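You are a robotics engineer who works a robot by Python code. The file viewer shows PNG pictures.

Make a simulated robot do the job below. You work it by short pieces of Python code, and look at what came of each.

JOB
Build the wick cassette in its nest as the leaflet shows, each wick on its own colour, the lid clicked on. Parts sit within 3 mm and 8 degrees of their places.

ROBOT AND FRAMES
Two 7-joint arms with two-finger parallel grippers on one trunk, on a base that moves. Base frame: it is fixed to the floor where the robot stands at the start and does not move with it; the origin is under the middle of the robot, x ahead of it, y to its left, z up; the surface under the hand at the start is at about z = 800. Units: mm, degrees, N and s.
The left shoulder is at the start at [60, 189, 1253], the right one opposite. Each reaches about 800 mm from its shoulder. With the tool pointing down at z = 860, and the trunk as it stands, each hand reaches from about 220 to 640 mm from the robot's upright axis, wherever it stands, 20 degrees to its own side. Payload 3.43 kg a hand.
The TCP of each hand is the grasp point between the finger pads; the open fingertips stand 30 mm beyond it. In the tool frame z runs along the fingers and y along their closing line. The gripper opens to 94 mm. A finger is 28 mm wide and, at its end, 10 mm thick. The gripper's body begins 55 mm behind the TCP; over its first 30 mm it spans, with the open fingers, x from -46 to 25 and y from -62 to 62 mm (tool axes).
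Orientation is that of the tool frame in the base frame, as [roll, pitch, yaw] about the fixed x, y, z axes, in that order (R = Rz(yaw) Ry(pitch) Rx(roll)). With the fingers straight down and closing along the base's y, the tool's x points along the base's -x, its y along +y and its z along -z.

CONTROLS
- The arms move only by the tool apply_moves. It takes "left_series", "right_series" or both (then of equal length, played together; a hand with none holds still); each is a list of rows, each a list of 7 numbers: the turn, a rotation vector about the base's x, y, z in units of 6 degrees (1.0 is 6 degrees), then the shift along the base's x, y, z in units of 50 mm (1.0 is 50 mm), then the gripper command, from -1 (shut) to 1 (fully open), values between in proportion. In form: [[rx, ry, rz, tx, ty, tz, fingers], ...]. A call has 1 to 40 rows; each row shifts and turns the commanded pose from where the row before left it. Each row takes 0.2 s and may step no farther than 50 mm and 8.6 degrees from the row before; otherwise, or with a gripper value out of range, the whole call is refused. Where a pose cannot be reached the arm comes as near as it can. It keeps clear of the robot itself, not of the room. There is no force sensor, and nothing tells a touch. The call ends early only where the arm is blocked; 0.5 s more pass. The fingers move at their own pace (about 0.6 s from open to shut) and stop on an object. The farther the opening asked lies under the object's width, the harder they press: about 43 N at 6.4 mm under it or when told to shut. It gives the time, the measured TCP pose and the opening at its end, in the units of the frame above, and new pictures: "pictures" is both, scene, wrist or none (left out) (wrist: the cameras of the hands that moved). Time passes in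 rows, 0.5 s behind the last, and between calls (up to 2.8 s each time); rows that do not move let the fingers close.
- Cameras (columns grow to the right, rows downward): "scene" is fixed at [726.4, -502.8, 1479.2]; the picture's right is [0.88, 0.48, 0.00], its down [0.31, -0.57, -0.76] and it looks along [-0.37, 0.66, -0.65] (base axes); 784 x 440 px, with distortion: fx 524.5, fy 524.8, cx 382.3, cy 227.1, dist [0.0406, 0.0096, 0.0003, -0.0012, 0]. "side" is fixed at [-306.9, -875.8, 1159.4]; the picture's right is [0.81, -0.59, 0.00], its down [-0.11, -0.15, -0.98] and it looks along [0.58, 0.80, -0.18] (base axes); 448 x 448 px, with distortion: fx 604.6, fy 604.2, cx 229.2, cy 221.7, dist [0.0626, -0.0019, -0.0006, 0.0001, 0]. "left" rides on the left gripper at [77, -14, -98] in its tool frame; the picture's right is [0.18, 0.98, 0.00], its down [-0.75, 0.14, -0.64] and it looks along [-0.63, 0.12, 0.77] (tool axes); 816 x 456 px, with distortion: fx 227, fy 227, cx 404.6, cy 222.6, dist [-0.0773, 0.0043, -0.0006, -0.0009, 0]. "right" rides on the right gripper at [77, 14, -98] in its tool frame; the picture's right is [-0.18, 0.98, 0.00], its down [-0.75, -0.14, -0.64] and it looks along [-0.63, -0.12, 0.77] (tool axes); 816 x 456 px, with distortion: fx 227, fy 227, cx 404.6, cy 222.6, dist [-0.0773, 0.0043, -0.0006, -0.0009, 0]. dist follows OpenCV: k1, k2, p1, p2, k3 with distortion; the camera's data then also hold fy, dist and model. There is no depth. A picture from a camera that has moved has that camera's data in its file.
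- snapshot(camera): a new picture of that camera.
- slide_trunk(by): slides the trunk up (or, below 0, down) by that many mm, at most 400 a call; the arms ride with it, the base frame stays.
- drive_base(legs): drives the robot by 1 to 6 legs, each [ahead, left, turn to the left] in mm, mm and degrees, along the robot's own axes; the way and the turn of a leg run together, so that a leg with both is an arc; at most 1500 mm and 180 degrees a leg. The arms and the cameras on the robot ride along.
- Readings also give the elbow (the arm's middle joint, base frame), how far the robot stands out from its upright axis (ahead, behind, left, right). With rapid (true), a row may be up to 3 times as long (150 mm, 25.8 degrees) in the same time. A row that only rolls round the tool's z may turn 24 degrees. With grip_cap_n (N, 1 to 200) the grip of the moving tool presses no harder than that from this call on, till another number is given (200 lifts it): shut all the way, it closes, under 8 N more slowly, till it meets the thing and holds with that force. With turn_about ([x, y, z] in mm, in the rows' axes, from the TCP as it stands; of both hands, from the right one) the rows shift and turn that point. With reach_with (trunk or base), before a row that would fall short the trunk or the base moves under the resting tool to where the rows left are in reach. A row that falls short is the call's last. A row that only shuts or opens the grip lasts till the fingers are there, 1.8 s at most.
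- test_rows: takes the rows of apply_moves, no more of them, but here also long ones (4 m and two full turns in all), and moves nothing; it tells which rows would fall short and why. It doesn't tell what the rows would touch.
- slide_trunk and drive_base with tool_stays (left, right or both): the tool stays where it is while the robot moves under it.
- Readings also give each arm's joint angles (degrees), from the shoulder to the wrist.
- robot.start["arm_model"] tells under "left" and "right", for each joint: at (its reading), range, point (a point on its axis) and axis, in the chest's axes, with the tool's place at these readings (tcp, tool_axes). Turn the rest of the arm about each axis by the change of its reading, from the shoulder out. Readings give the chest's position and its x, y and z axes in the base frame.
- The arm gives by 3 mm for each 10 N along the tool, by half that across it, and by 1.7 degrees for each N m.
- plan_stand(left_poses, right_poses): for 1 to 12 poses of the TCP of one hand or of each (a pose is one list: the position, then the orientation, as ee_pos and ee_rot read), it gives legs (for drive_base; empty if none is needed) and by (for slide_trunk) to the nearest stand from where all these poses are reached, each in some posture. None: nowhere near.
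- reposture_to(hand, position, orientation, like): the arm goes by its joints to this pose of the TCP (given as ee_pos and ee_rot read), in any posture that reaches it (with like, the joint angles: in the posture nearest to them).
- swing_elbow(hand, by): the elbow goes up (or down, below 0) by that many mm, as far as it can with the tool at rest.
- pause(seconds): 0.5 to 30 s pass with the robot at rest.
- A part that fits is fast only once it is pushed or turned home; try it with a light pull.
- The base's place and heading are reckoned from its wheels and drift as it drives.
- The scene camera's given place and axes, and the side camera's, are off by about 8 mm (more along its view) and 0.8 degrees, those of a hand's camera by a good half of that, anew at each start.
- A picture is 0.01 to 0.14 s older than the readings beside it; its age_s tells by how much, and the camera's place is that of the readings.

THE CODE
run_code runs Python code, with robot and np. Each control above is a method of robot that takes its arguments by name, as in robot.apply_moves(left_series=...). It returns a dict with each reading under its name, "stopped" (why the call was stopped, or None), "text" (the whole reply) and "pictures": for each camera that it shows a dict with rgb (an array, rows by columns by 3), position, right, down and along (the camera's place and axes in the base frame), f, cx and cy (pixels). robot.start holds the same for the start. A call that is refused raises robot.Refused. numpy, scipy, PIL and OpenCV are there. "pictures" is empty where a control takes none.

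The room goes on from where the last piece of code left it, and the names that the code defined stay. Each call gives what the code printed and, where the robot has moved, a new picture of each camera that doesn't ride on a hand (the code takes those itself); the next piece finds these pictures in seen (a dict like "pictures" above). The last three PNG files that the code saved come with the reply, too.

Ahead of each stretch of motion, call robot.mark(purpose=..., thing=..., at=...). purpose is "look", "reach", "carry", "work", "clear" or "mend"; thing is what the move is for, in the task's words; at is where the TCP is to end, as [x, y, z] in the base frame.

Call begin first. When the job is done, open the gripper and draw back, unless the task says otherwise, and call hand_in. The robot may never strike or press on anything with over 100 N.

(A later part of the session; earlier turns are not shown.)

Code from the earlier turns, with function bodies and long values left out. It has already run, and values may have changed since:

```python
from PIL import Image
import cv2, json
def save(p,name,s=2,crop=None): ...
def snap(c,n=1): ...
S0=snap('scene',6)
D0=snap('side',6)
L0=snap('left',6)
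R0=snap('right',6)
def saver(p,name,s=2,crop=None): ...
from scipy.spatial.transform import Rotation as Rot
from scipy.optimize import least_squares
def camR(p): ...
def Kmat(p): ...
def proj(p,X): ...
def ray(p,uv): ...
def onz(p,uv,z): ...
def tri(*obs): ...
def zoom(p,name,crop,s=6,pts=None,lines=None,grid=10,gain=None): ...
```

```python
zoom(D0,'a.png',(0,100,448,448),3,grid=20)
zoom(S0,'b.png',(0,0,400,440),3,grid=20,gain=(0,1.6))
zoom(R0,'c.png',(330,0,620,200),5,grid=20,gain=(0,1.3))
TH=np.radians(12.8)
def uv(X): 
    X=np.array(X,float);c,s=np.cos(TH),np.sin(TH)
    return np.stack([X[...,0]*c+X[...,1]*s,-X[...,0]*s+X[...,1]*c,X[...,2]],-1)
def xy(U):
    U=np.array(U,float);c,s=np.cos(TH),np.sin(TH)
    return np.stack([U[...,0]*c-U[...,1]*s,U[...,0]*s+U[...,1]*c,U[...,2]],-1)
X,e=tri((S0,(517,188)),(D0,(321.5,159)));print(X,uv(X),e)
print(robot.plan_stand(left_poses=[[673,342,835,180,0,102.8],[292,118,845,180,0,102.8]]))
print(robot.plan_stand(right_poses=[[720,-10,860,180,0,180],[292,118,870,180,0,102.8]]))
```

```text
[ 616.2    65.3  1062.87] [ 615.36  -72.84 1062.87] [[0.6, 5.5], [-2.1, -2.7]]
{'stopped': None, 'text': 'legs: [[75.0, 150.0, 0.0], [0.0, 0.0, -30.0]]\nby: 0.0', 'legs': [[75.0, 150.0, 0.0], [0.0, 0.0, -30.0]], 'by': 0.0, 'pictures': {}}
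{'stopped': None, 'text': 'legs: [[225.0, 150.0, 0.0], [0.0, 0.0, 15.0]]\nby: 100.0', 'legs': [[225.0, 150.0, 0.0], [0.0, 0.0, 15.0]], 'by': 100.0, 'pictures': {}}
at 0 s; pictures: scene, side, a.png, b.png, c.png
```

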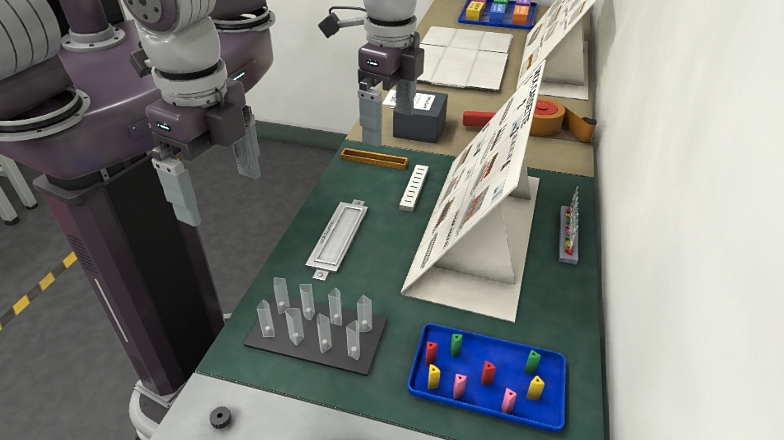

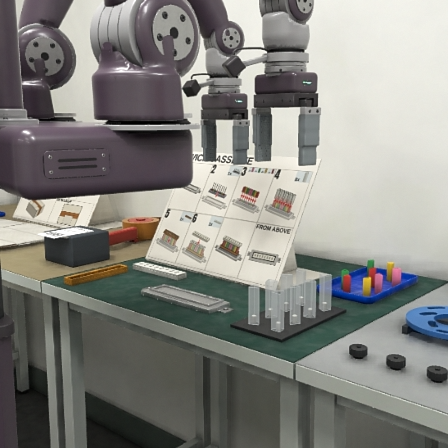

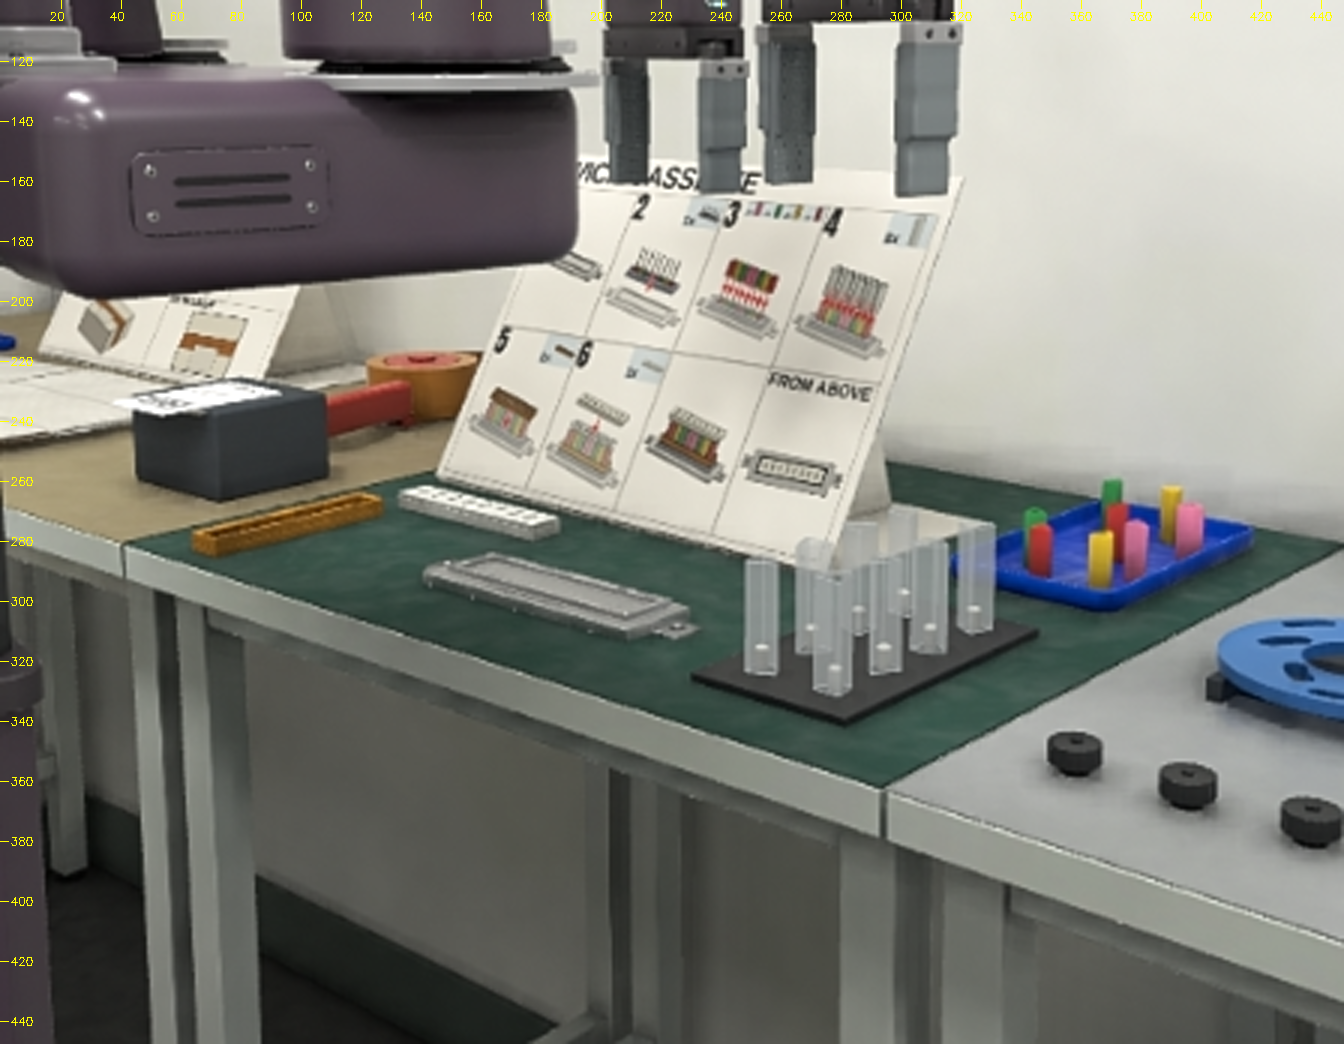

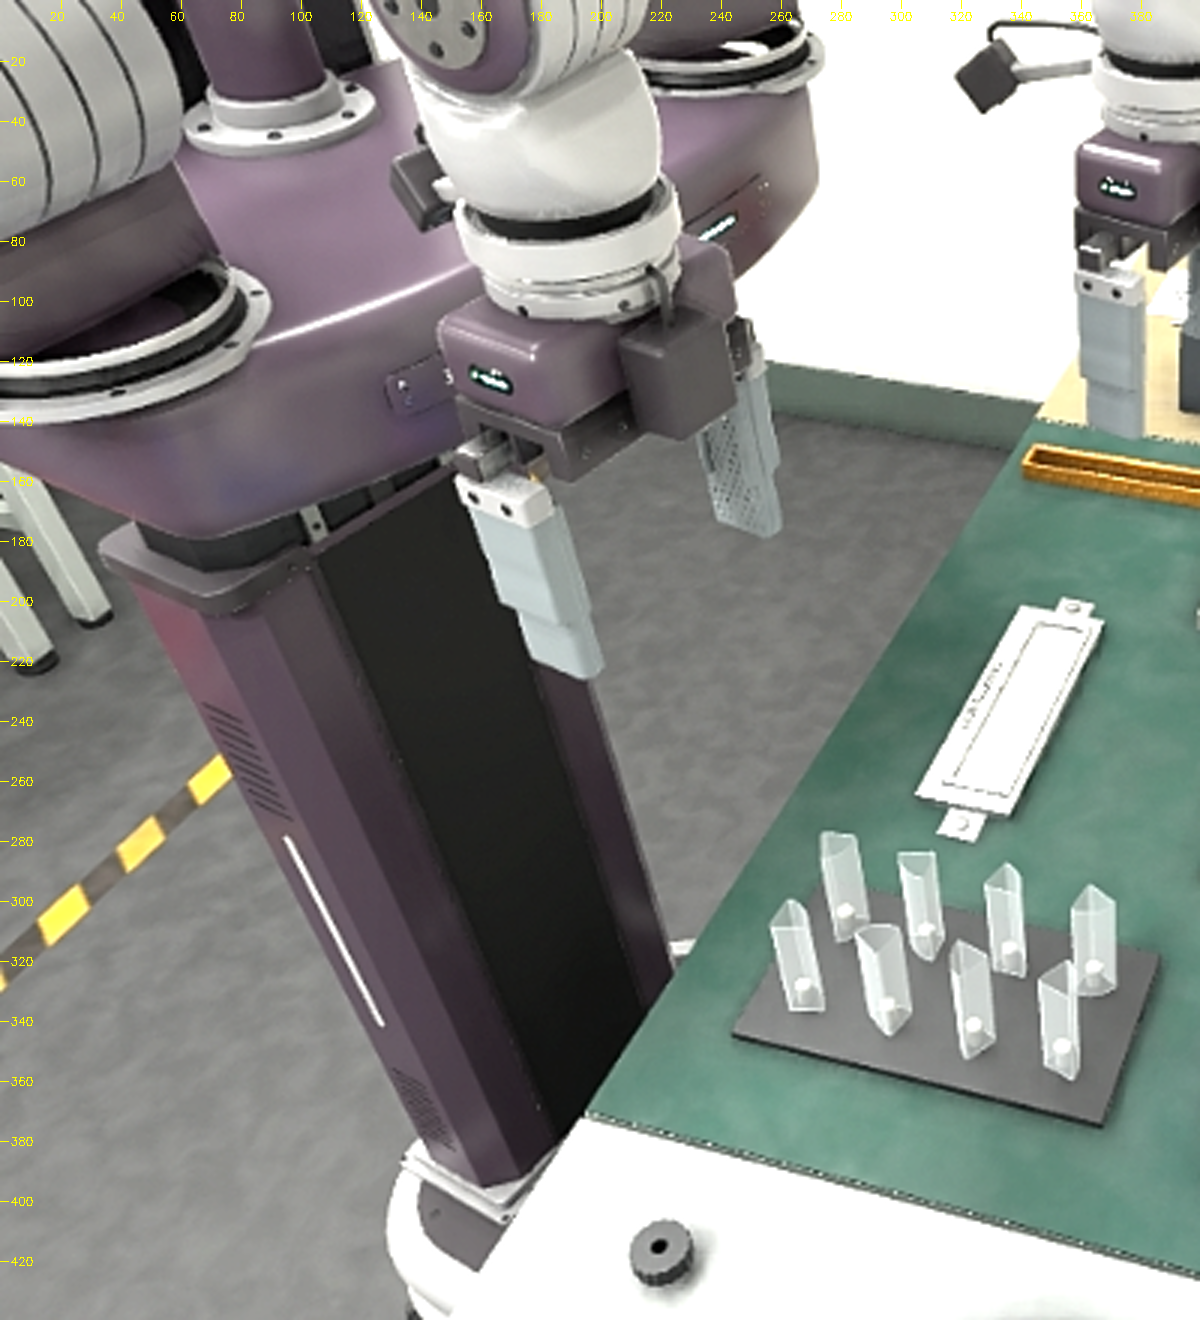

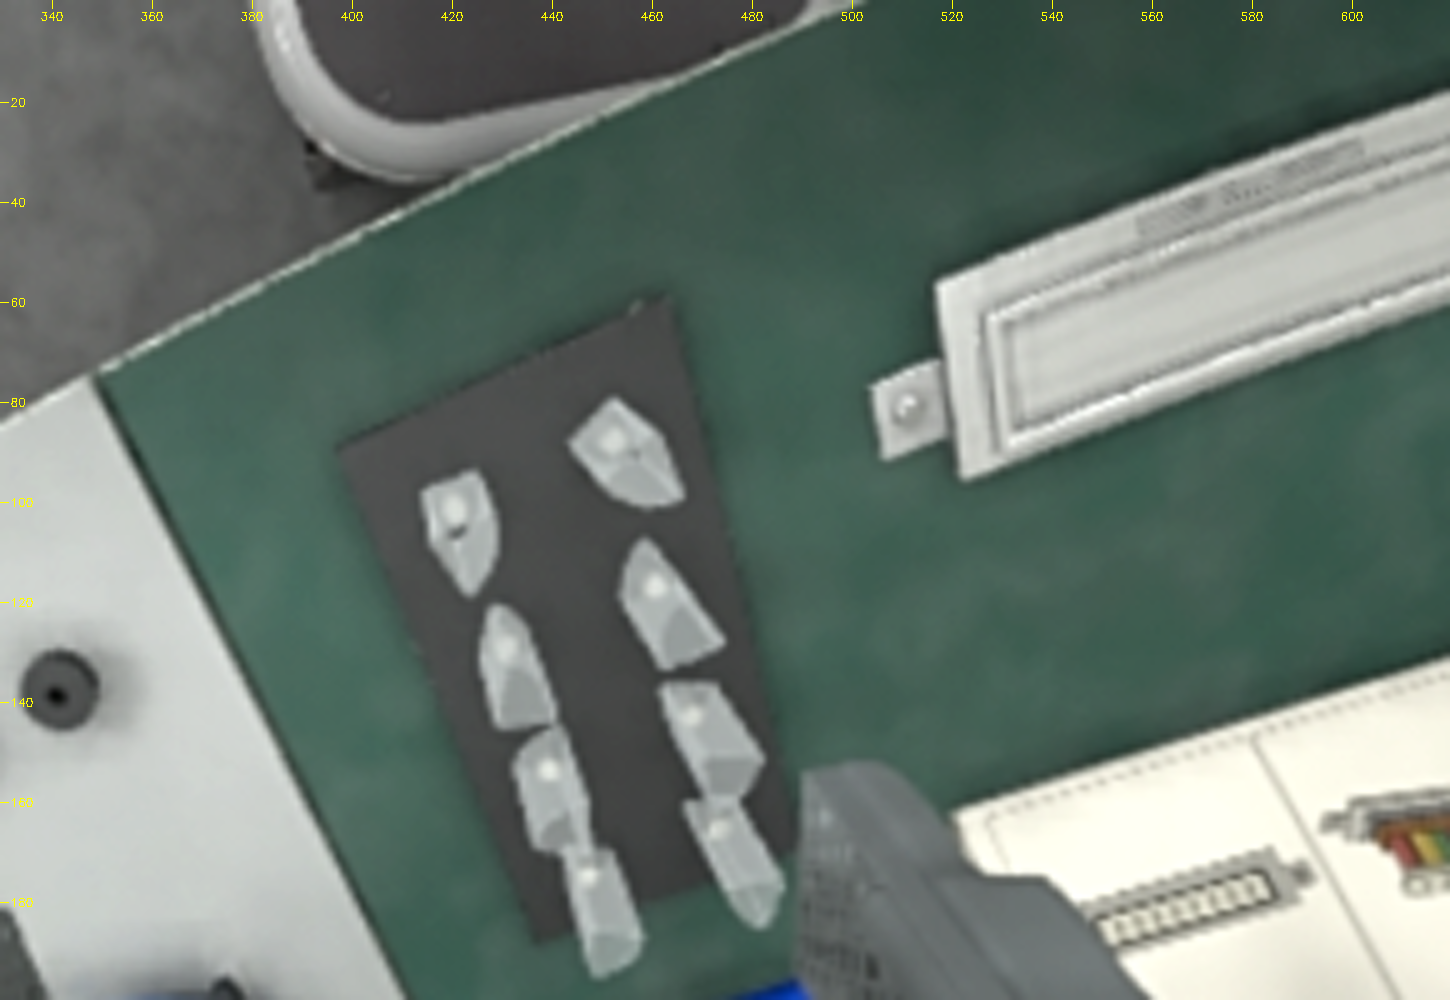

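```python
for z in [100,200,300]:
    print(z,onz(R0,[(382,5),(393,28),(412,35),(440,29)],z).round(0).tolist())
    print('  ',onz(S0,[(129,410),(134,432),(223,314)],z).round(0).tolist())
# table corners
X,e=tri((S0,(195,371)),(D0,(294.5,363)),(R0,(348,75)));print(X,uv(X),e)
X,e=tri((S0,(345,139)),(D0,(41.5,280)));print(X,uv(X),e)
def onu(p,q,u0):
    d=ray(p,q);n=np.array([np.cos(TH),np.sin(TH),0]);t=(u0-p['position']@n)/(d@n)
    return uv(p['position']+d*t[:,None])
for u0 in [205,220,235]:
    print(u0,onu(D0,[(279.5,400),(297,400),(60,320),(68,320),(82,320),(313,400),(333,400)],u0).round(0).tolist())
# blob centroids for sleeve pegs
def cen(p,q,r=3,sign=1,it=4):
    g=p['rgb'].astype(float).mean(2)*sign;q=np.array(q,float)
    for i in range(it):
        x0,y0=int(round(q[0])),int(round(q[1]));R=int(r+2)
        yy,xx=np.mgrid[y0-R:y0+R+1,x0-R:x0+R+1];w=g[yy,xx];m=np.hypot(xx-q[0],yy-q[1])<=r+.5
        lo=np.percentile(w[m],45);w=np.clip(w-lo,0,None)*m;q=np.array([(w*xx).sum(),(w*yy).sum()])/w.sum()
    return q
pegS=[(281.5,303.7),(308.3,309.5),(336.2,316),(364.2,322.2),(267.3,328),(295.2,334.5),(324.3,341.3),(353.6,348.6)]
pegR=[(452,87.7),(460.5,117),(468,142.5),(473.3,165.5),(420.5,101.5),(431,129),(439.5,153.5),(447.5,174.5)]
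pegL=[(260.2,6.8),(271.8,47.3),(282.4,84.3),(292,116.3),(224.6,13.8),(237.5,52.6),(250.2,87.8),(262,119)]
pegD=[(253.5,315.3),(269.7,309),(285.6,303),(301,297.3),(278,322.3),(294.5,315.2),(309.6,308.5),(324,302.7)]
for i in range(8):
    o=[(S0,cen(S0,pegS[i],2.5)),(R0,cen(R0,pegR[i],3)),(L0,cen(L0,pegL[i],3)),(D0,cen(D0,pegD[i],2.2))]
    X,e=tri(*o);print(uv(X),e)
```

```text
100 [[105.0, -196.0, 100.0], [184.0, -172.0, 100.0], [220.0, -103.0, 100.0], [219.0, 7.0, 100.0]]
   [[-292.0, -142.0, 100.0], [-227.0, -181.0, 100.0], [-299.0, 250.0, 100.0]]
200 [[117.0, -191.0, 200.0], [189.0, -169.0, 200.0], [222.0, -106.0, 200.0], [221.0, -6.0, 200.0]]
   [[-218.0, -168.0, 200.0], [-158.0, -204.0, 200.0], [-225.0, 195.0, 200.0]]
300 [[129.0, -186.0, 300.0], [194.0, -166.0, 300.0], [223.0, -110.0, 300.0], [223.0, -19.0, 300.0]]
   [[-144.0, -194.0, 300.0], [-89.0, -227.0, 300.0], [-150.0, 141.0, 300.0]]
[ 264.93 -238.59  794.33] [ 205.48 -291.36  794.33] [[1.8, 5.3], [-6.2, -3.5], [-2.5, 0.7]]
[116.6  420.23 799.21] [206.8  383.95 799.21] [[0.7, 4.2], [-2.5, -3.8]]
205 [[205.0, -277.0, 725.0], [205.0, -309.0, 736.0], [205.0, 308.0, 716.0], [205.0, 278.0, 723.0], [205.0, 228.0, 735.0], [205.0, -336.0, 745.0], [205.0, -370.0, 757.0]]
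220 [[220.0, -266.0, 716.0], [220.0, -298.0, 727.0], [220.0, 331.0, 707.0], [220.0, 301.0, 714.0], [220.0, 249.0, 726.0], [220.0, -327.0, 736.0], [220.0, -361.0, 748.0]]
235 [[235.0, -255.0, 707.0], [235.0, -288.0, 718.0], [235.0, 355.0, 697.0], [235.0, 324.0, 704.0], [235.0, 271.0, 716.0], [235.0, -317.0, 728.0], [235.0, -352.0, 739.0]]
[ 283.28 -148.9   816.89] [[2.2, 3.4], [-4.7, 0.1], [0.9, 2.3], [-5.8, -3.7]]
[ 330.5  -148.74  816.86] [[2.3, 3.4], [-4.7, -0.3], [0.9, 2.2], [-5.6, -3.6]]
[ 377.66 -148.75  816.86] [[1.7, 3.5], [-4.2, -0.9], [1.0, 2.9], [-5.3, -3.5]]
[ 424.91 -149.37  816.7 ] [[1.5, 4.0], [-3.9, -0.9], [0.8, 2.8], [-5.5, -3.4]]
[ 283.28 -201.17  816.2 ] [[2.2, 4.1], [-4.1, 0.1], [0.8, 1.9], [-6.1, -3.6]]
[ 330.55 -201.18  816.16] [[2.2, 4.0], [-3.9, -0.5], [0.7, 2.2], [-5.8, -3.4]]
[ 378.09 -201.14  816.28] [[2.1, 4.0], [-3.9, -0.7], [0.7, 2.3], [-5.8, -3.3]]
[ 425.36 -201.3   815.8 ] [[2.1, 4.1], [-3.6, -0.8], [0.6, 2.1], [-5.6, -3.0]]
at 0 s; pictures: none, as the robot has not moved
```

```python
for i in range(2):
    r=robot.snapshot(camera='right')
    print(r['text']);print({k:v for k,v in r['pictures']['right'].items() if k!='rgb'})
print(r.keys())
print({k:v for k,v in robot.start.items() if k not in('pictures','arm_model','text')})
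print({c:{k:v for k,v in p.items() if k!='rgb'} for c,p in robot.start['pictures'].items()})
r=robot.test_rows(left_series=[[0,0,0,0,0,1,1]]);print(r)
import os;print(os.listdir('.'))
```

```text
taken
{'position': array([ 239.1, -137.8, 1214.2]), 'right': array([0.18, 0.98, 0.  ]), 'down': array([ 0.75, -0.14,  0.64]), 'along': array([ 0.63, -0.12, -0.77]), 'f': 227.0, 'cx': 404.6, 'cy': 222.6, 'fy': 227.0, 'dist': array([-0.08,  0.  , -0.  , -0.  ,  0.  ]), 'model': 'radial', 'age_s': 0.028}
taken
{'position': array([ 239.1, -137.8, 1214.2]), 'right': array([0.18, 0.98, 0.  ]), 'down': array([ 0.75, -0.14,  0.64]), 'along': array([ 0.63, -0.12, -0.77]), 'f': 227.0, 'cx': 404.6, 'cy': 222.6, 'fy': 227.0, 'dist': array([-0.08,  0.  , -0.  , -0.  ,  0.  ]), 'model': 'radial', 'age_s': 0.028}
dict_keys(['stopped', 'text', 'taken', 'pictures'])
{'stopped': None, 'time_s': 0.0, 'left_ee_pos': [396.0, 121.0, 1095.1], 'left_ee_rot': [-180.0, 0.0, 180.0], 'left_gripper_width': 94.2, 'left_joint angles': [-11.3, 16.5, 20.5, 111.0, 0.0, 32.1, 11.3], 'left_elbow': [225.8, 155.1, 1509.3], 'right_ee_pos': [315.5, -153.6, 1115.2], 'right_ee_rot': [-179.9, -0.1, -180.0], 'right_gripper_width': 93.9, 'right_joint angles': [-7.9, -3.1, 29.1, 124.3, 0.0, 29.7, 7.9], 'right_elbow': [152.0, -176.0, 1538.3], 'trunk travel left (down, up)': [-825.0, 165.0], 'robot x, y, heading': [3.3, 1.9, -0.2], 'stands out': [444.0, 230.0, 266.0, 263.0], 'chest position': [1.2, 0.2, 1252.9], 'chest axes': [[1.0, 0.0, -0.0011], [0.0, 1.0, 0.0001], [0.0011, -0.0001, 1.0]]}
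{'scene': {'position': array([ 726.4, -502.8, 1479.2]), 'right': array([0.88, 0.48, 0.  ]), 'down': array([ 0.31, -0.57, -0.76]), 'along': array([-0.37,  0.66, -0.65]), 'f': 524.5, 'cx': 382.3, 'cy': 227.1, 'fy': 524.8, 'dist': array([ 0.04,  0.01,  0.  , -0.  ,  0.  ]), 'model': 'radial', 'age_s': 0.103}, 'right': {'position': array([ 239.1, -137.8, 1214.2]), 'right': array([0.18, 0.98, 0.  ]), 'down': array([ 0.75, -0.14,  0.64]), 'along': array([ 0.63, -0.12, -0.77]), 'f': 227.0, 'cx': 404.6, 'cy': 222.6, 'fy': 227.0, 'dist': array([-0.08,  0.  , -0.  , -0.  ,  0.  ]), 'model': 'radial', 'age_s': 0.028}, 'left': {'position': array([ 318.8,  107.5, 1191.9]), 'right': array([-0.18,  0.98, -0.  ]), 'down': array([0.75, 0.14, 0.64]), 'along': array([ 0.63,  0.12, -0.77]), 'f': 227.0, 'cx': 404.6, 'cy': 222.6, 'fy': 227.0, 'dist': array([-0.08,  0.  , -0.  , -0.  ,  0.  ]), 'model': 'radial', 'age_s': 0.042}, 'side': {'position': array([-306.9, -875.8, 1159.4]), 'right': array([ 0.81, -0.59,  0.  ]), 'down': array([-0.11, -0.15, -0.98]), 'along': array([ 0.58,  0.8 , -0.18]), 'f': 604.6, 'cx': 229.2, 'cy': 221.7, 'fy': 604.2, 'dist': array([ 0.06, -0.  , -0.  ,  0.  ,  0.  ]), 'model': 'radial', 'age_s': 0.092}}
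{'stopped': None, 'text': 'every row is in reach', 'every row is in reach': '', 'pictures': {}}
['now.json', '.link', 'r.png', '.new', 'a.png', '.mark', 'c.png', 's.png', '.shown', 'l.png', 'printed.txt', 'pics', 'b.png']
at 0 s; pictures: scene, side
```

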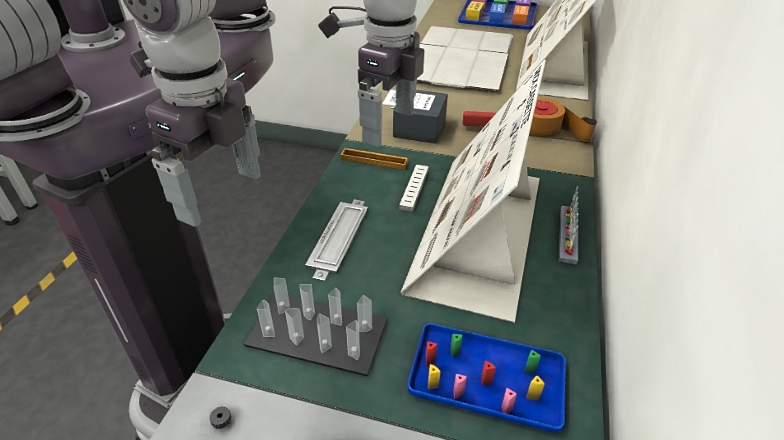

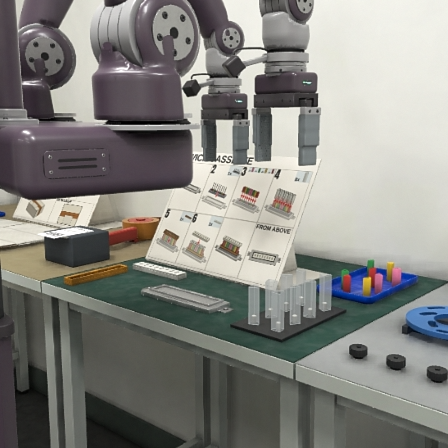

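```python
zoom(S0,'a.png',(140,60,430,240),5,grid=10)
zoom(D0,'b.png',(190,95,330,175),10,grid=10)
zoom(L0,'c.png',(190,130,600,310),4,grid=10,gain=(0,1.4))
```

```text
at 0 s; pictures: a.png, b.png, c.png
```

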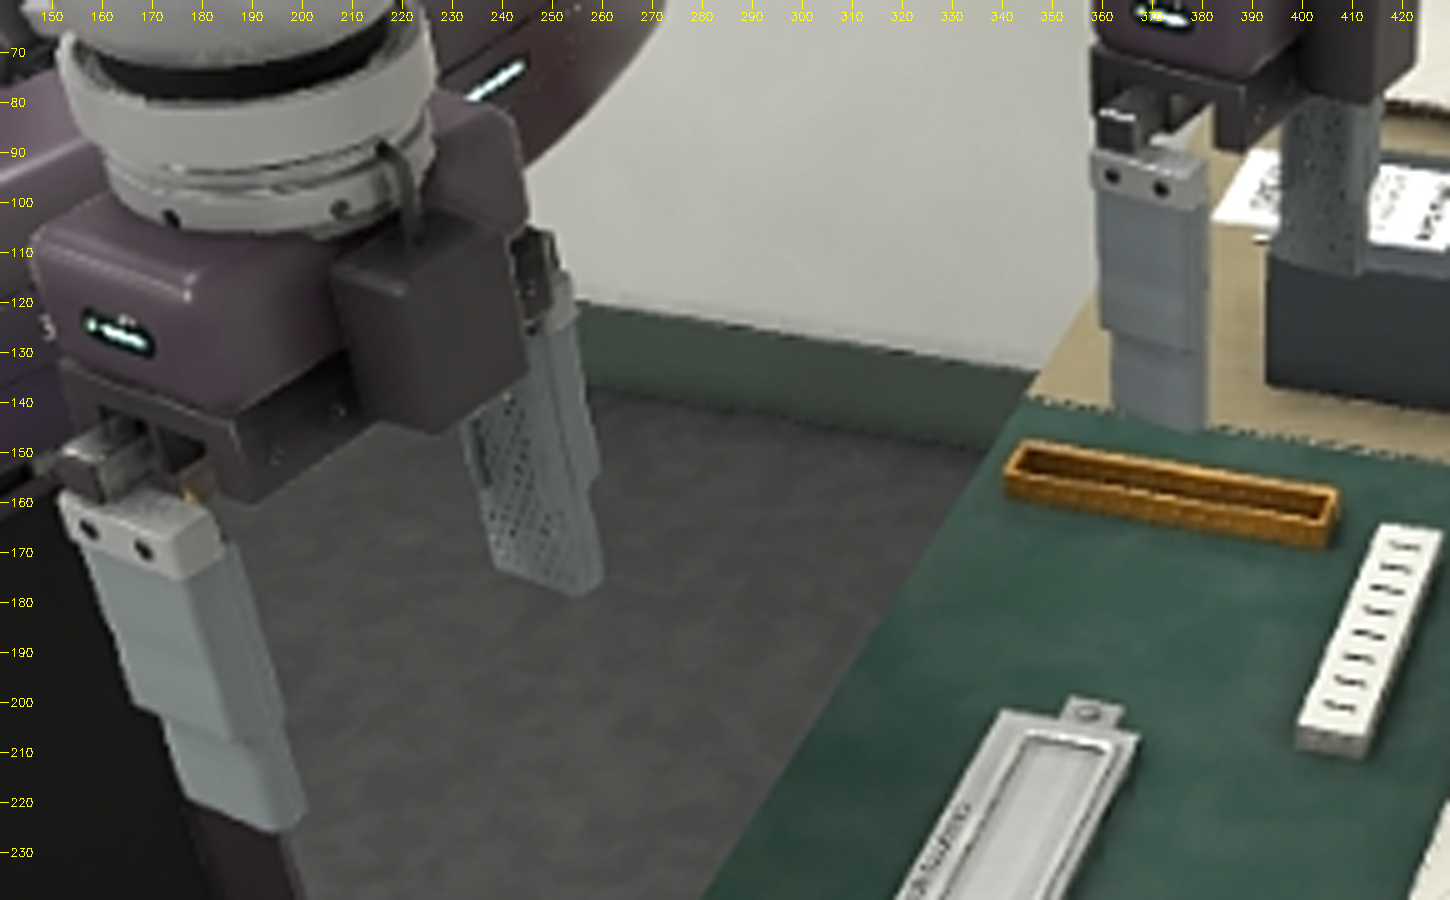

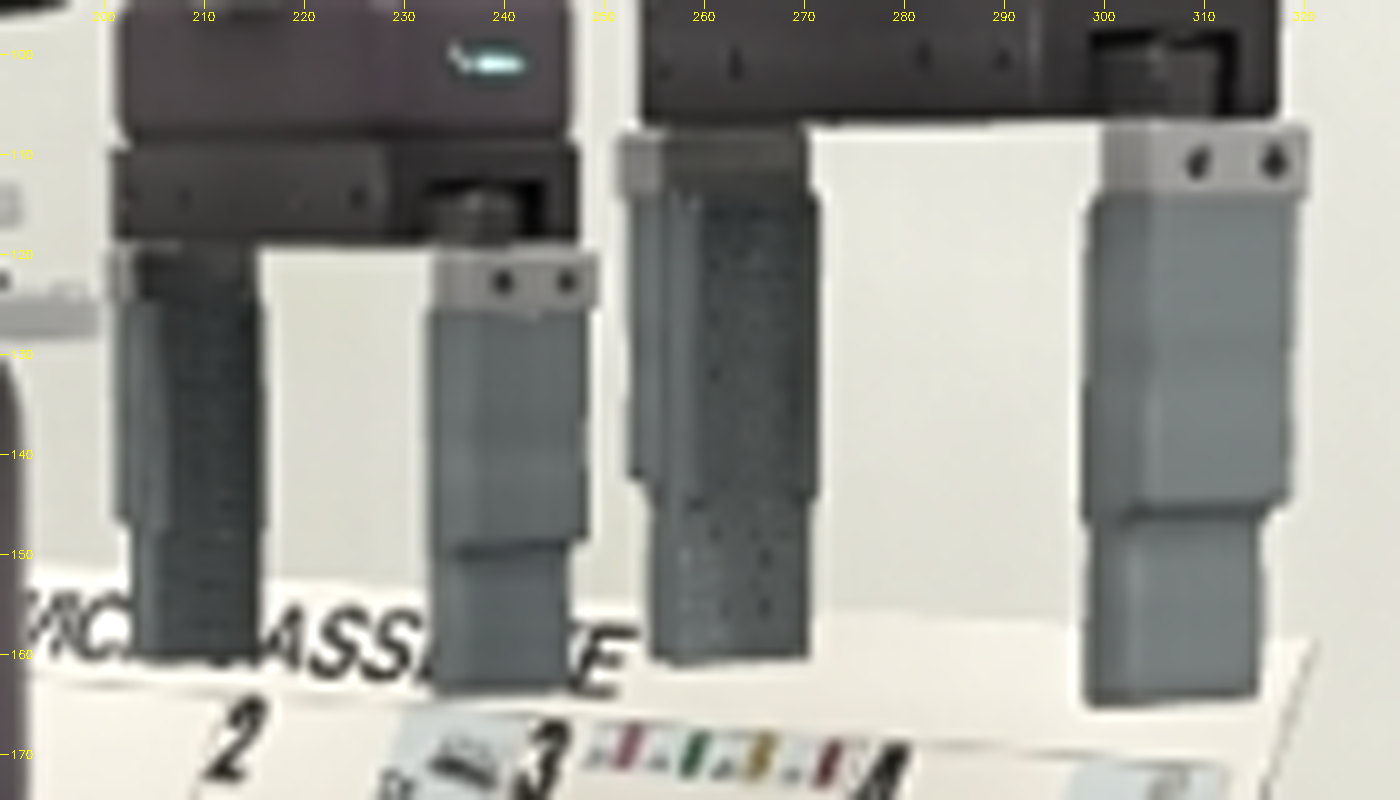

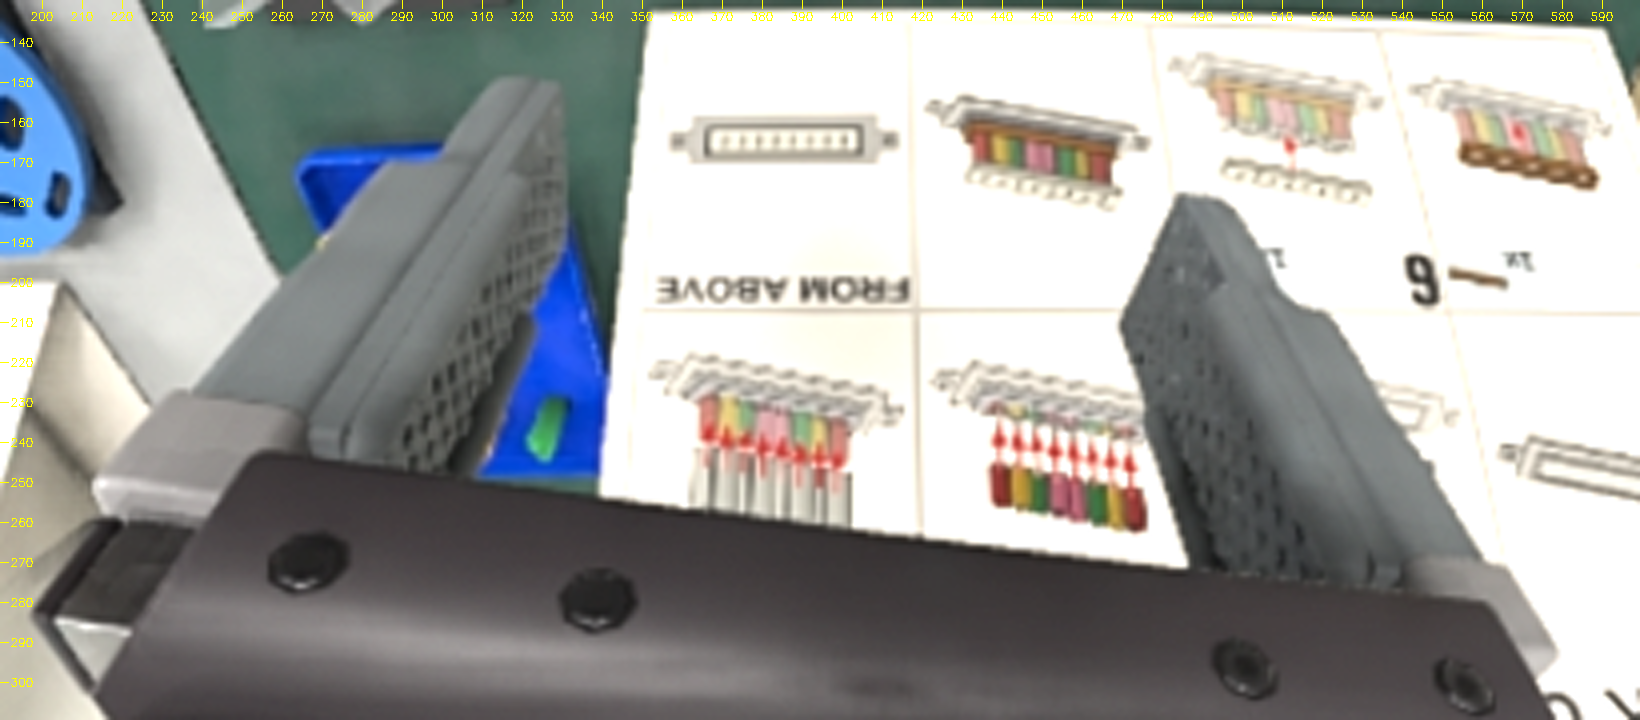

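```python
def RPY(r): return Rot.from_euler('xyz',r,degrees=True).as_matrix()
def corr(p,d):
    q=dict(p);R=camR(p);q['position']=p['position']+R@d[:3];R2=R@Rot.from_rotvec(np.radians(d[3:6])).as_matrix()
    q['right'],q['down'],q['along']=R2.T;return q
cams={'S':S0,'D':D0,'L':L0,'R':R0}
OB=[]
for i in range(8):
    OB.append(dict(S=cen(S0,pegS[i],2.5),R=cen(R0,pegR[i],3),L=cen(L0,pegL[i],3),D=cen(D0,pegD[i],2.2)))
OB.append(dict(S=(357.3,202.0),L=(496.3,19.3),R=(643.3,33.8)))
OB.append(dict(S=(319.5,274.3),L=(337.2,26.3),R=(511.3,81),D=(225,308)))
OB.append(dict(S=(195,371),D=(294.5,363),R=(348,75)))
OB.append(dict(S=(345,139),D=(41.5,280)))
OB.append(dict(S=cen(S0,(219,415),2.5,-1),D=cen(D0,(358,346),1.5,-1),R=cen(R0,(341,138),2.5,-1),L=cen(L0,(142,36.5),2,-1)))
OB.append(dict(S=(401,293),L=(352,133),R=(520,161.5)))  # leaflet low corner
OB.append(dict(S=(517.5,188),D=(321.3,158.5)))
OB.append(dict(S=(415.7,164.2),R=(717,65.5),L=(583.5,89.5))) # lid
scr=[('right',dict(S=cen(S0,(157.3,165.3),2,-1),D=cen(D0,(309.4,110.8),1.6,-1)),1),('right',dict(S=cen(S0,(168.5,169.5),2,-1),D=cen(D0,(317,110.7),1.6,-1)),-1),
     ('left',dict(S=cen(S0,(362,94.7),2,-1),D=cen(D0,(240,122.8),1.5,-1),R=cen(R0,(724,294.6),3,-1)),1),('left',dict(S=cen(S0,(371.8,97.2),2,-1),D=cen(D0,(246.3,122.8),1.5,-1),R=cen(R0,(737,282),3,-1)),-1)]
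T0={h:(np.array(robot.start[h+'_ee_pos']),RPY(robot.start[h+'_ee_rot'])) for h in('left','right')}
OB=OB[:-1]
X0=np.array([tri(*[(cams[k],v) for k,v in o.items()])[0] for o in OB])
ck=list(cams)
def res(x):
    cs={k:corr(cams[k],x[6*i:6*i+6]) for i,k in enumerate(ck)};r=[]
    for i,k in enumerate(ck):
        s=(5,.5) if k in 'SD' else (2.8,.28)
        r+=list(x[6*i:6*i+3]/s[0])+list(x[6*i+3:6*i+6]/s[1])
    sx,sy,sz=x[24:27];X=x[27:].reshape(-1,3)
    for j,(o,Xj) in enumerate(zip(OB,X)):
        for k,v in o.items(): r+=list((proj(cs[k],Xj)[0]-v)/(.3 if j<8 else .6))
    for h,o,sg in scr:
        Xs=T0[h][0]+T0[h][1]@[sg*sx,sy,sz]
        for k,v in o.items(): r+=list((proj(cs[k],Xs)[0]-v)/.7)
    r+=[(sy+62)/1.5,(sz+50)/2]
    r+=list((X[:8,2]-X[:8,2].mean())/.1)+[(X[8,2]-X[9,2])/.2,(X[10,2]-X[11,2])/.5]
    return np.array(r)
sol=least_squares(res,np.r_[np.zeros(24),7,-62,-50,X0.ravel()],loss='soft_l1',f_scale=1.5)
x=sol.x;print(x[:24].reshape(4,6),x[24:27]);print(uv(x[27:].reshape(-1,3)));print(np.round(res(x),1))
CC={k:x[6*i:6*i+6] for i,k in enumerate(ck)}
Sc,Dc,Lc,Rc=[corr(cams[k],CC[k]) for k in 'SDLR']
```

```text
[[ 1.5   2.69  1.96 -0.15  0.17 -0.28]
 [-1.95 -6.77  4.7   0.09 -0.3   0.13]
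 [ 2.05  6.02 -0.41 -0.13 -0.11 -0.07]
 [-5.46 -0.77  5.15 -0.17  0.07 -0.13]] [  5.7  -62.13 -50.06]
[[ 285.61 -149.5   819.01]
 [ 332.8  -149.21  819.01]
 [ 379.72 -149.11  819.02]
 [ 426.97 -149.51  819.02]
 [ 285.81 -201.54  819.01]
 [ 332.9  -201.42  819.01]
 [ 380.27 -201.26  819.02]
 [ 427.4  -201.24  819.  ]
 [ 314.62  160.09  802.39]
 [ 315.54  -56.27  802.41]
 [ 208.34 -290.94  798.31]
 [ 207.67  391.29  798.43]
 [ 287.24 -351.06  815.26]
 [ 464.63  -59.78  802.64]
 [ 617.32  -66.49 1063.88]]
[  0.3   0.5   0.4  -0.3   0.3  -0.6  -0.4  -1.4   0.9   0.2  -0.6   0.3   0.7   2.1  -0.1  -0.5  -0.4  -0.3  -2.   -0.3   1.8  -0.6   0.2  -0.5
   0.2  -0.7  -0.3  -0.1  -0.2   0.2  -0.    0.4   1.1  -0.7  -1.1  -0.    0.2  -0.5   0.3   0.1  -1.   -0.1  -0.3  -1.6   0.8   1.4   0.8   0.
  -1.2   1.3   0.5  -0.6   0.4   1.2  -0.3  -0.3   0.1   0.3  -0.1   0.7  -0.   -0.4  -0.5  -0.3   0.3   0.1   0.2  -0.2  -0.5  -0.   -0.1  -0.1
   0.3   0.4  -0.3  -0.1   0.2  -0.1  -0.4  -0.    0.4  -0.    0.3   0.5  -0.6  -0.6  -0.2  -0.5   0.   -0.5  -0.6   0.1   0.4  -0.2   0.5  -0.4
  -0.2  -0.7   0.2   1.2  -0.2   1.6  -1.3   0.4   0.   -0.7   1.2   0.1   0.3   0.1  -0.1   0.6   0.1  -0.1   0.2   0.1   0.1   0.1  -0.1  -0.2
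  -0.6   0.2   0.6  -0.2  -0.    1.   -0.1  -0.8   0.8   1.2   3.1   0.9   1.4   0.2  -0.9  -0.5  -1.2   0.3   1.1   0.4   1.7  -0.6  12.4 -14.3
  -2.3  -0.5  -0.7  -0.6 -20.6  17.5  -0.1  -0.   -0.    0.    0.1   0.1  -0.1  -0.1   0.1  -0.2  -0.1  -0.2]
at 0 s; pictures: none, as the robot has not moved
```

```python
a,b=scr[2][1]['R'],scr[3][1]['R'];scr[2][1]['R']=b;scr[3][1]['R']=a
sol=least_squares(res,x,loss='soft_l1',f_scale=1.5);x=sol.x
print(x[:24].reshape(4,6),x[24:27]);print(uv(x[27:].reshape(-1,3))[[0,7,8,9,10,11,13,14]]);print(np.round(res(x),1)[-36:])
CC={k:x[6*i:6*i+6] for i,k in enumerate(ck)}
Sc,Dc,Lc,Rc=[corr(cams[k],CC[k]) for k in 'SDLR']
zoom(S0,'a.png',(545,175,615,275),12,grid=5,gain=(0,1.5))
zoom(S0,'b.png',(415,325,555,420),11,grid=5)
zoom(D0,'c.png',(330,250,410,305),16,grid=5)
```

```text
[[ 1.43  2.03  3.32 -0.19  0.18 -0.33]
 [-1.61 -6.94  7.38  0.1  -0.29  0.08]
 [ 1.23  6.15  0.13 -0.15 -0.12 -0.08]
 [-5.47  0.51  6.9  -0.02  0.1  -0.1 ]] [  7.48 -62.07 -50.05]
[[ 286.32 -149.83  819.88]
 [ 427.65 -201.37  819.87]
 [ 315.24  158.8   803.38]
 [ 316.14  -56.89  803.39]
 [ 209.33 -290.83  799.06]
 [ 208.32  389.26  799.17]
 [ 464.74  -60.39  803.6 ]
 [ 616.87  -66.89 1064.38]]
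[-0.1 -0.8  0.8  1.2  0.6  0.1  0.   0.2  0.4  0.1 -0.   0.3 -0.4 -0.2  0.2 -0.5 -0.  -0.  -0.5 -0.3  0.  -0.6 -0.2  0.1 -0.  -0.  -0.   0.   0.1
  0.1 -0.1 -0.1  0.1 -0.1 -0.1 -0.2]
at 0 s; pictures: a.png, b.png, c.png
```

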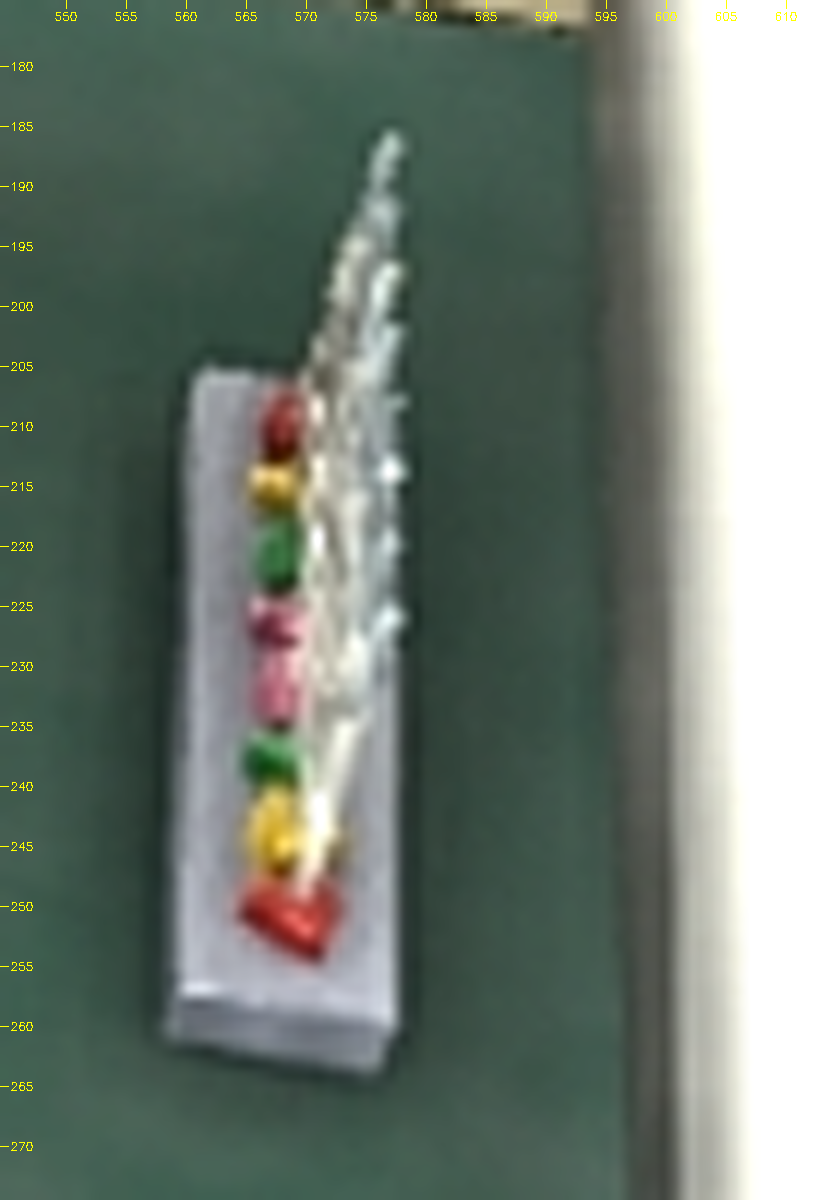

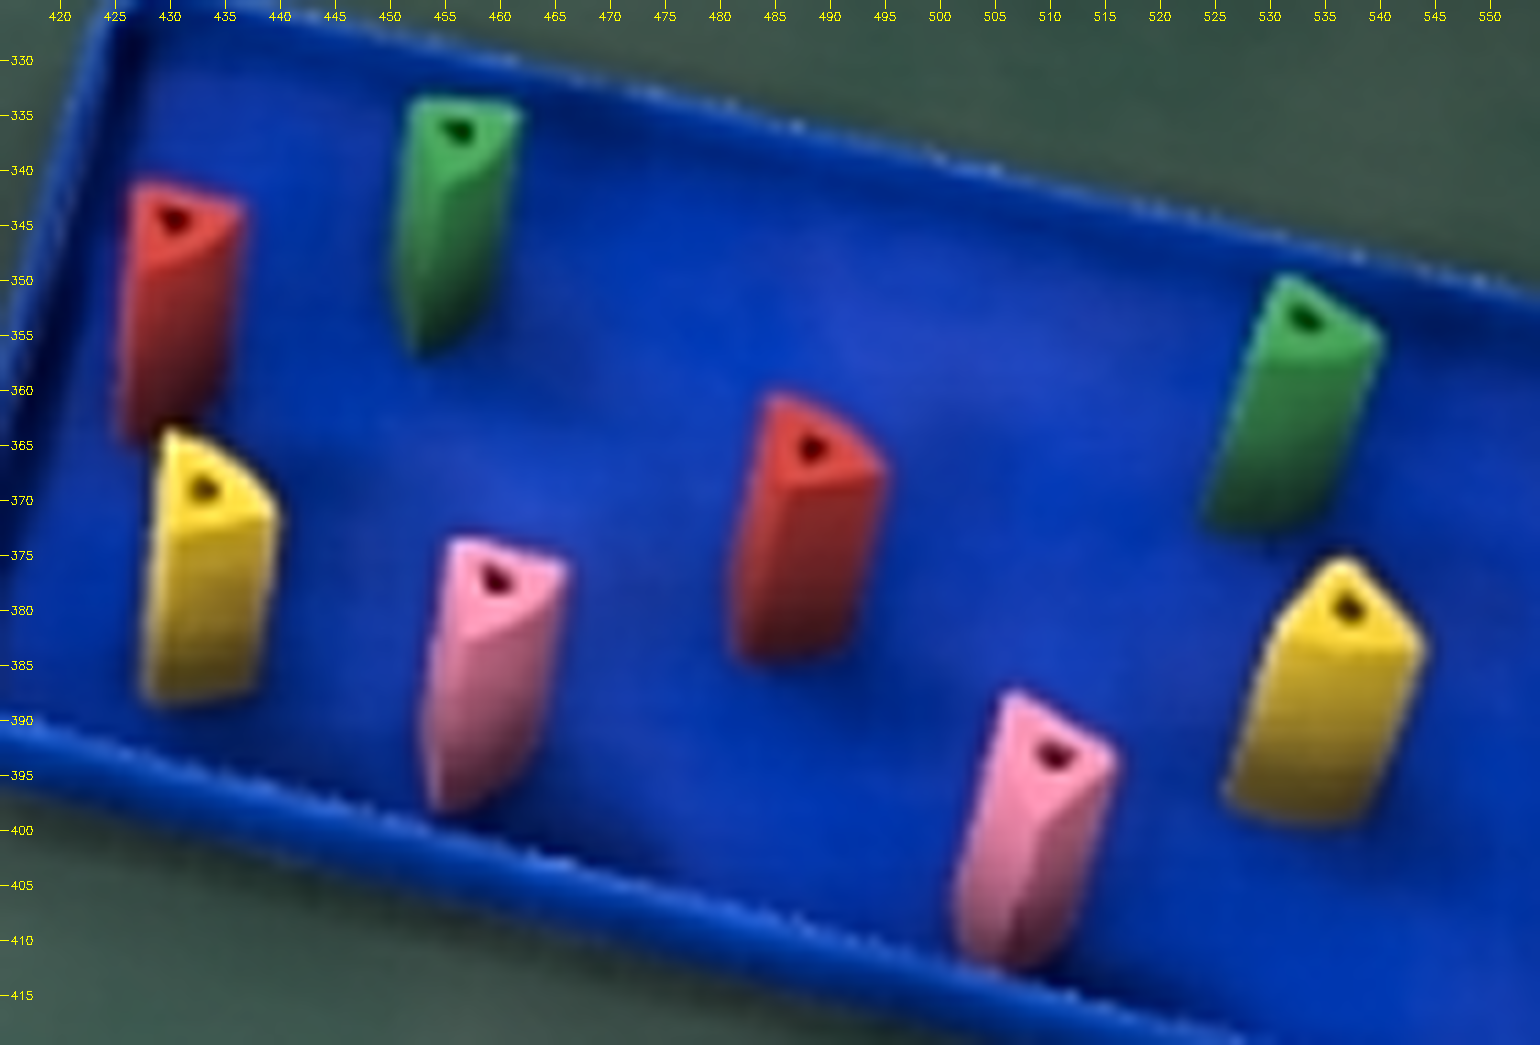

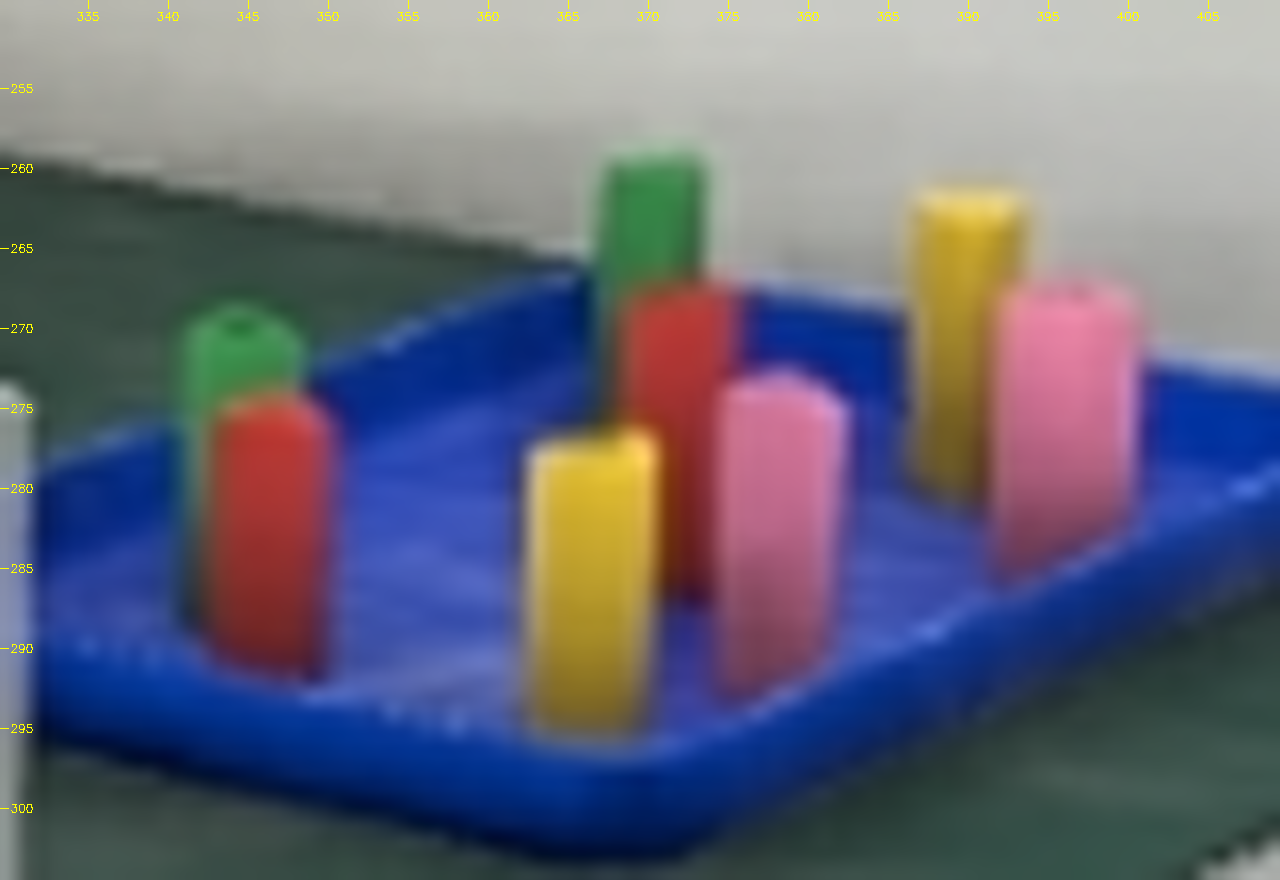

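```python
ZT=799.5
print('base bottom',uv(onz(Sc,[(558.2,261),(576.3,264)],ZT)))
for z in[809,811,813]: print('base top',z,uv(onz(Sc,[(559.3,257),(577.8,259.8),(560.8,205.3)],z)))
for z in[865,870,875,880]: print('pin tops',z,uv(onz(Sc,[(577.2,225.7),(577.2,185.8)],z)))
print('pin feet',uv(onz(Sc,[(569.8,249.5),(570,208)],816)))
print('far edge',uv(onz(Sc,[(593.5,180),(596.5,270),(601,400)],ZT)))
print('dark strip',uv(onz(Sc,[(598.5,180),(601,270)],ZT)))
WS={'r1':((430.4,344.5),(346.3,275.5)),'g1':((456.2,336.5),(344.7,270)),'g2':((533.2,353.3),(370.3,259.8)),'y1':((433.1,369),(366.5,277.3)),'p1':((459.6,377.4),(378.3,273.8)),'r2':((488.5,365.4),(372,268.2)),'p2':((510.5,393.3),(396.3,267.8)),'y2':((537.2,379.8),(390,262))}
for k,(a,b) in WS.items():
    X,e=tri((Sc,cen(S0,a,1.8,-1)),(Dc,b));print(k,uv(X),e)
def rect(p,name,u0,u1,v0,v1,z,s=6,gain=None):
    # plan view: up = +u, left = +v
    vv,uu=np.meshgrid(np.arange(v1,v0,-1/s),np.arange(u1,u0,-1/s))
    q=proj(p,xy(np.stack([uu,vv,np.full_like(uu,z)],-1).reshape(-1,3))).reshape(*uu.shape,2).astype(np.float32)
    im=cv2.remap(p['rgb'],q[...,0],q[...,1],cv2.INTER_CUBIC)
    if gain: im=np.clip((im.astype(float)-gain[0])*gain[1],0,255).astype(np.uint8)
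    for u in range(int(np.ceil(u0/10))*10,int(u1),10):
        y=int((u1-u)*s);cv2.line(im,(0,y),(8,y),(255,255,0),1);cv2.putText(im,str(u),(10,y+4),0,.38,(255,255,0),1)
    for v in range(int(np.ceil(v0/10))*10,int(v1),10):
        x=int((v1-v)*s);cv2.line(im,(x,0),(x,8),(255,255,0),1);cv2.putText(im,str(v),(x-14,20),0,.38,(255,255,0),1)
    if name: Image.fromarray(im).save(name)
    return im
rect(Sc,'a.png',530,740,-230,-110,841,6)
rect(Lc,'b.png',270,360,-80,180,810,6)
rect(Rc,'c.png',260,460,-230,-110,868,6)
```

```text
base bottom [[720.73 101.35 799.5 ]
 [752.36 102.74 799.5 ]]
base top 809 [[720.57 102.04 809.  ]
 [752.69 104.08 809.  ]
 [718.53 258.63 809.  ]]
base top 811 [[720.2   99.78 811.  ]
 [752.22 101.82 811.  ]
 [718.16 255.9  811.  ]]
base top 813 [[719.83  97.53 813.  ]
 [751.76  99.55 813.  ]
 [717.8  253.18 813.  ]]
pin tops 865 [[738.06 130.39 865.  ]
 [736.97 254.35 865.  ]]
pin tops 870 [[736.92 124.   870.  ]
 [735.83 246.95 870.  ]]
pin tops 875 [[735.77 117.61 875.  ]
 [734.7  239.55 875.  ]]
pin tops 880 [[734.62 111.22 880.  ]
 [733.56 232.14 880.  ]]
pin feet [[736.95 119.89 816.  ]
 [735.1  245.34 816.  ]]
far edge [[ 785.66  383.5   799.5 ]
 [ 786.99   97.27  799.5 ]
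 [ 787.26 -170.46  799.5 ]]
dark strip [[796.06 386.56 799.5 ]
 [794.67  99.57 799.5 ]]
r1 [ 539.73 -180.3   843.91] [[0.0, 0.2], [-0.1, -0.1]]
g1 [ 573.54 -156.2   844.44] [[0.0, 0.5], [-0.3, -0.2]]
g2 [ 684.35 -154.2   844.79] [[0.0, 0.2], [-0.1, -0.1]]
y1 [ 551.7  -219.03  844.23] [[-0.0, -0.4], [0.2, 0.2]]
p1 [ 589.94 -223.13  844.88] [[0.0, 0.3], [-0.2, -0.1]]
r2 [ 625.28 -190.75  843.47] [[-0.0, -0.1], [0.1, 0.1]]
p2 [ 659.28 -227.36  844.31] [[0.0, 0.2], [-0.1, -0.1]]
y2 [ 692.17 -196.72  845.33] [[0.0, 0.1], [-0.1, -0.0]]
at 0 s; pictures: a.png, b.png, c.png
```

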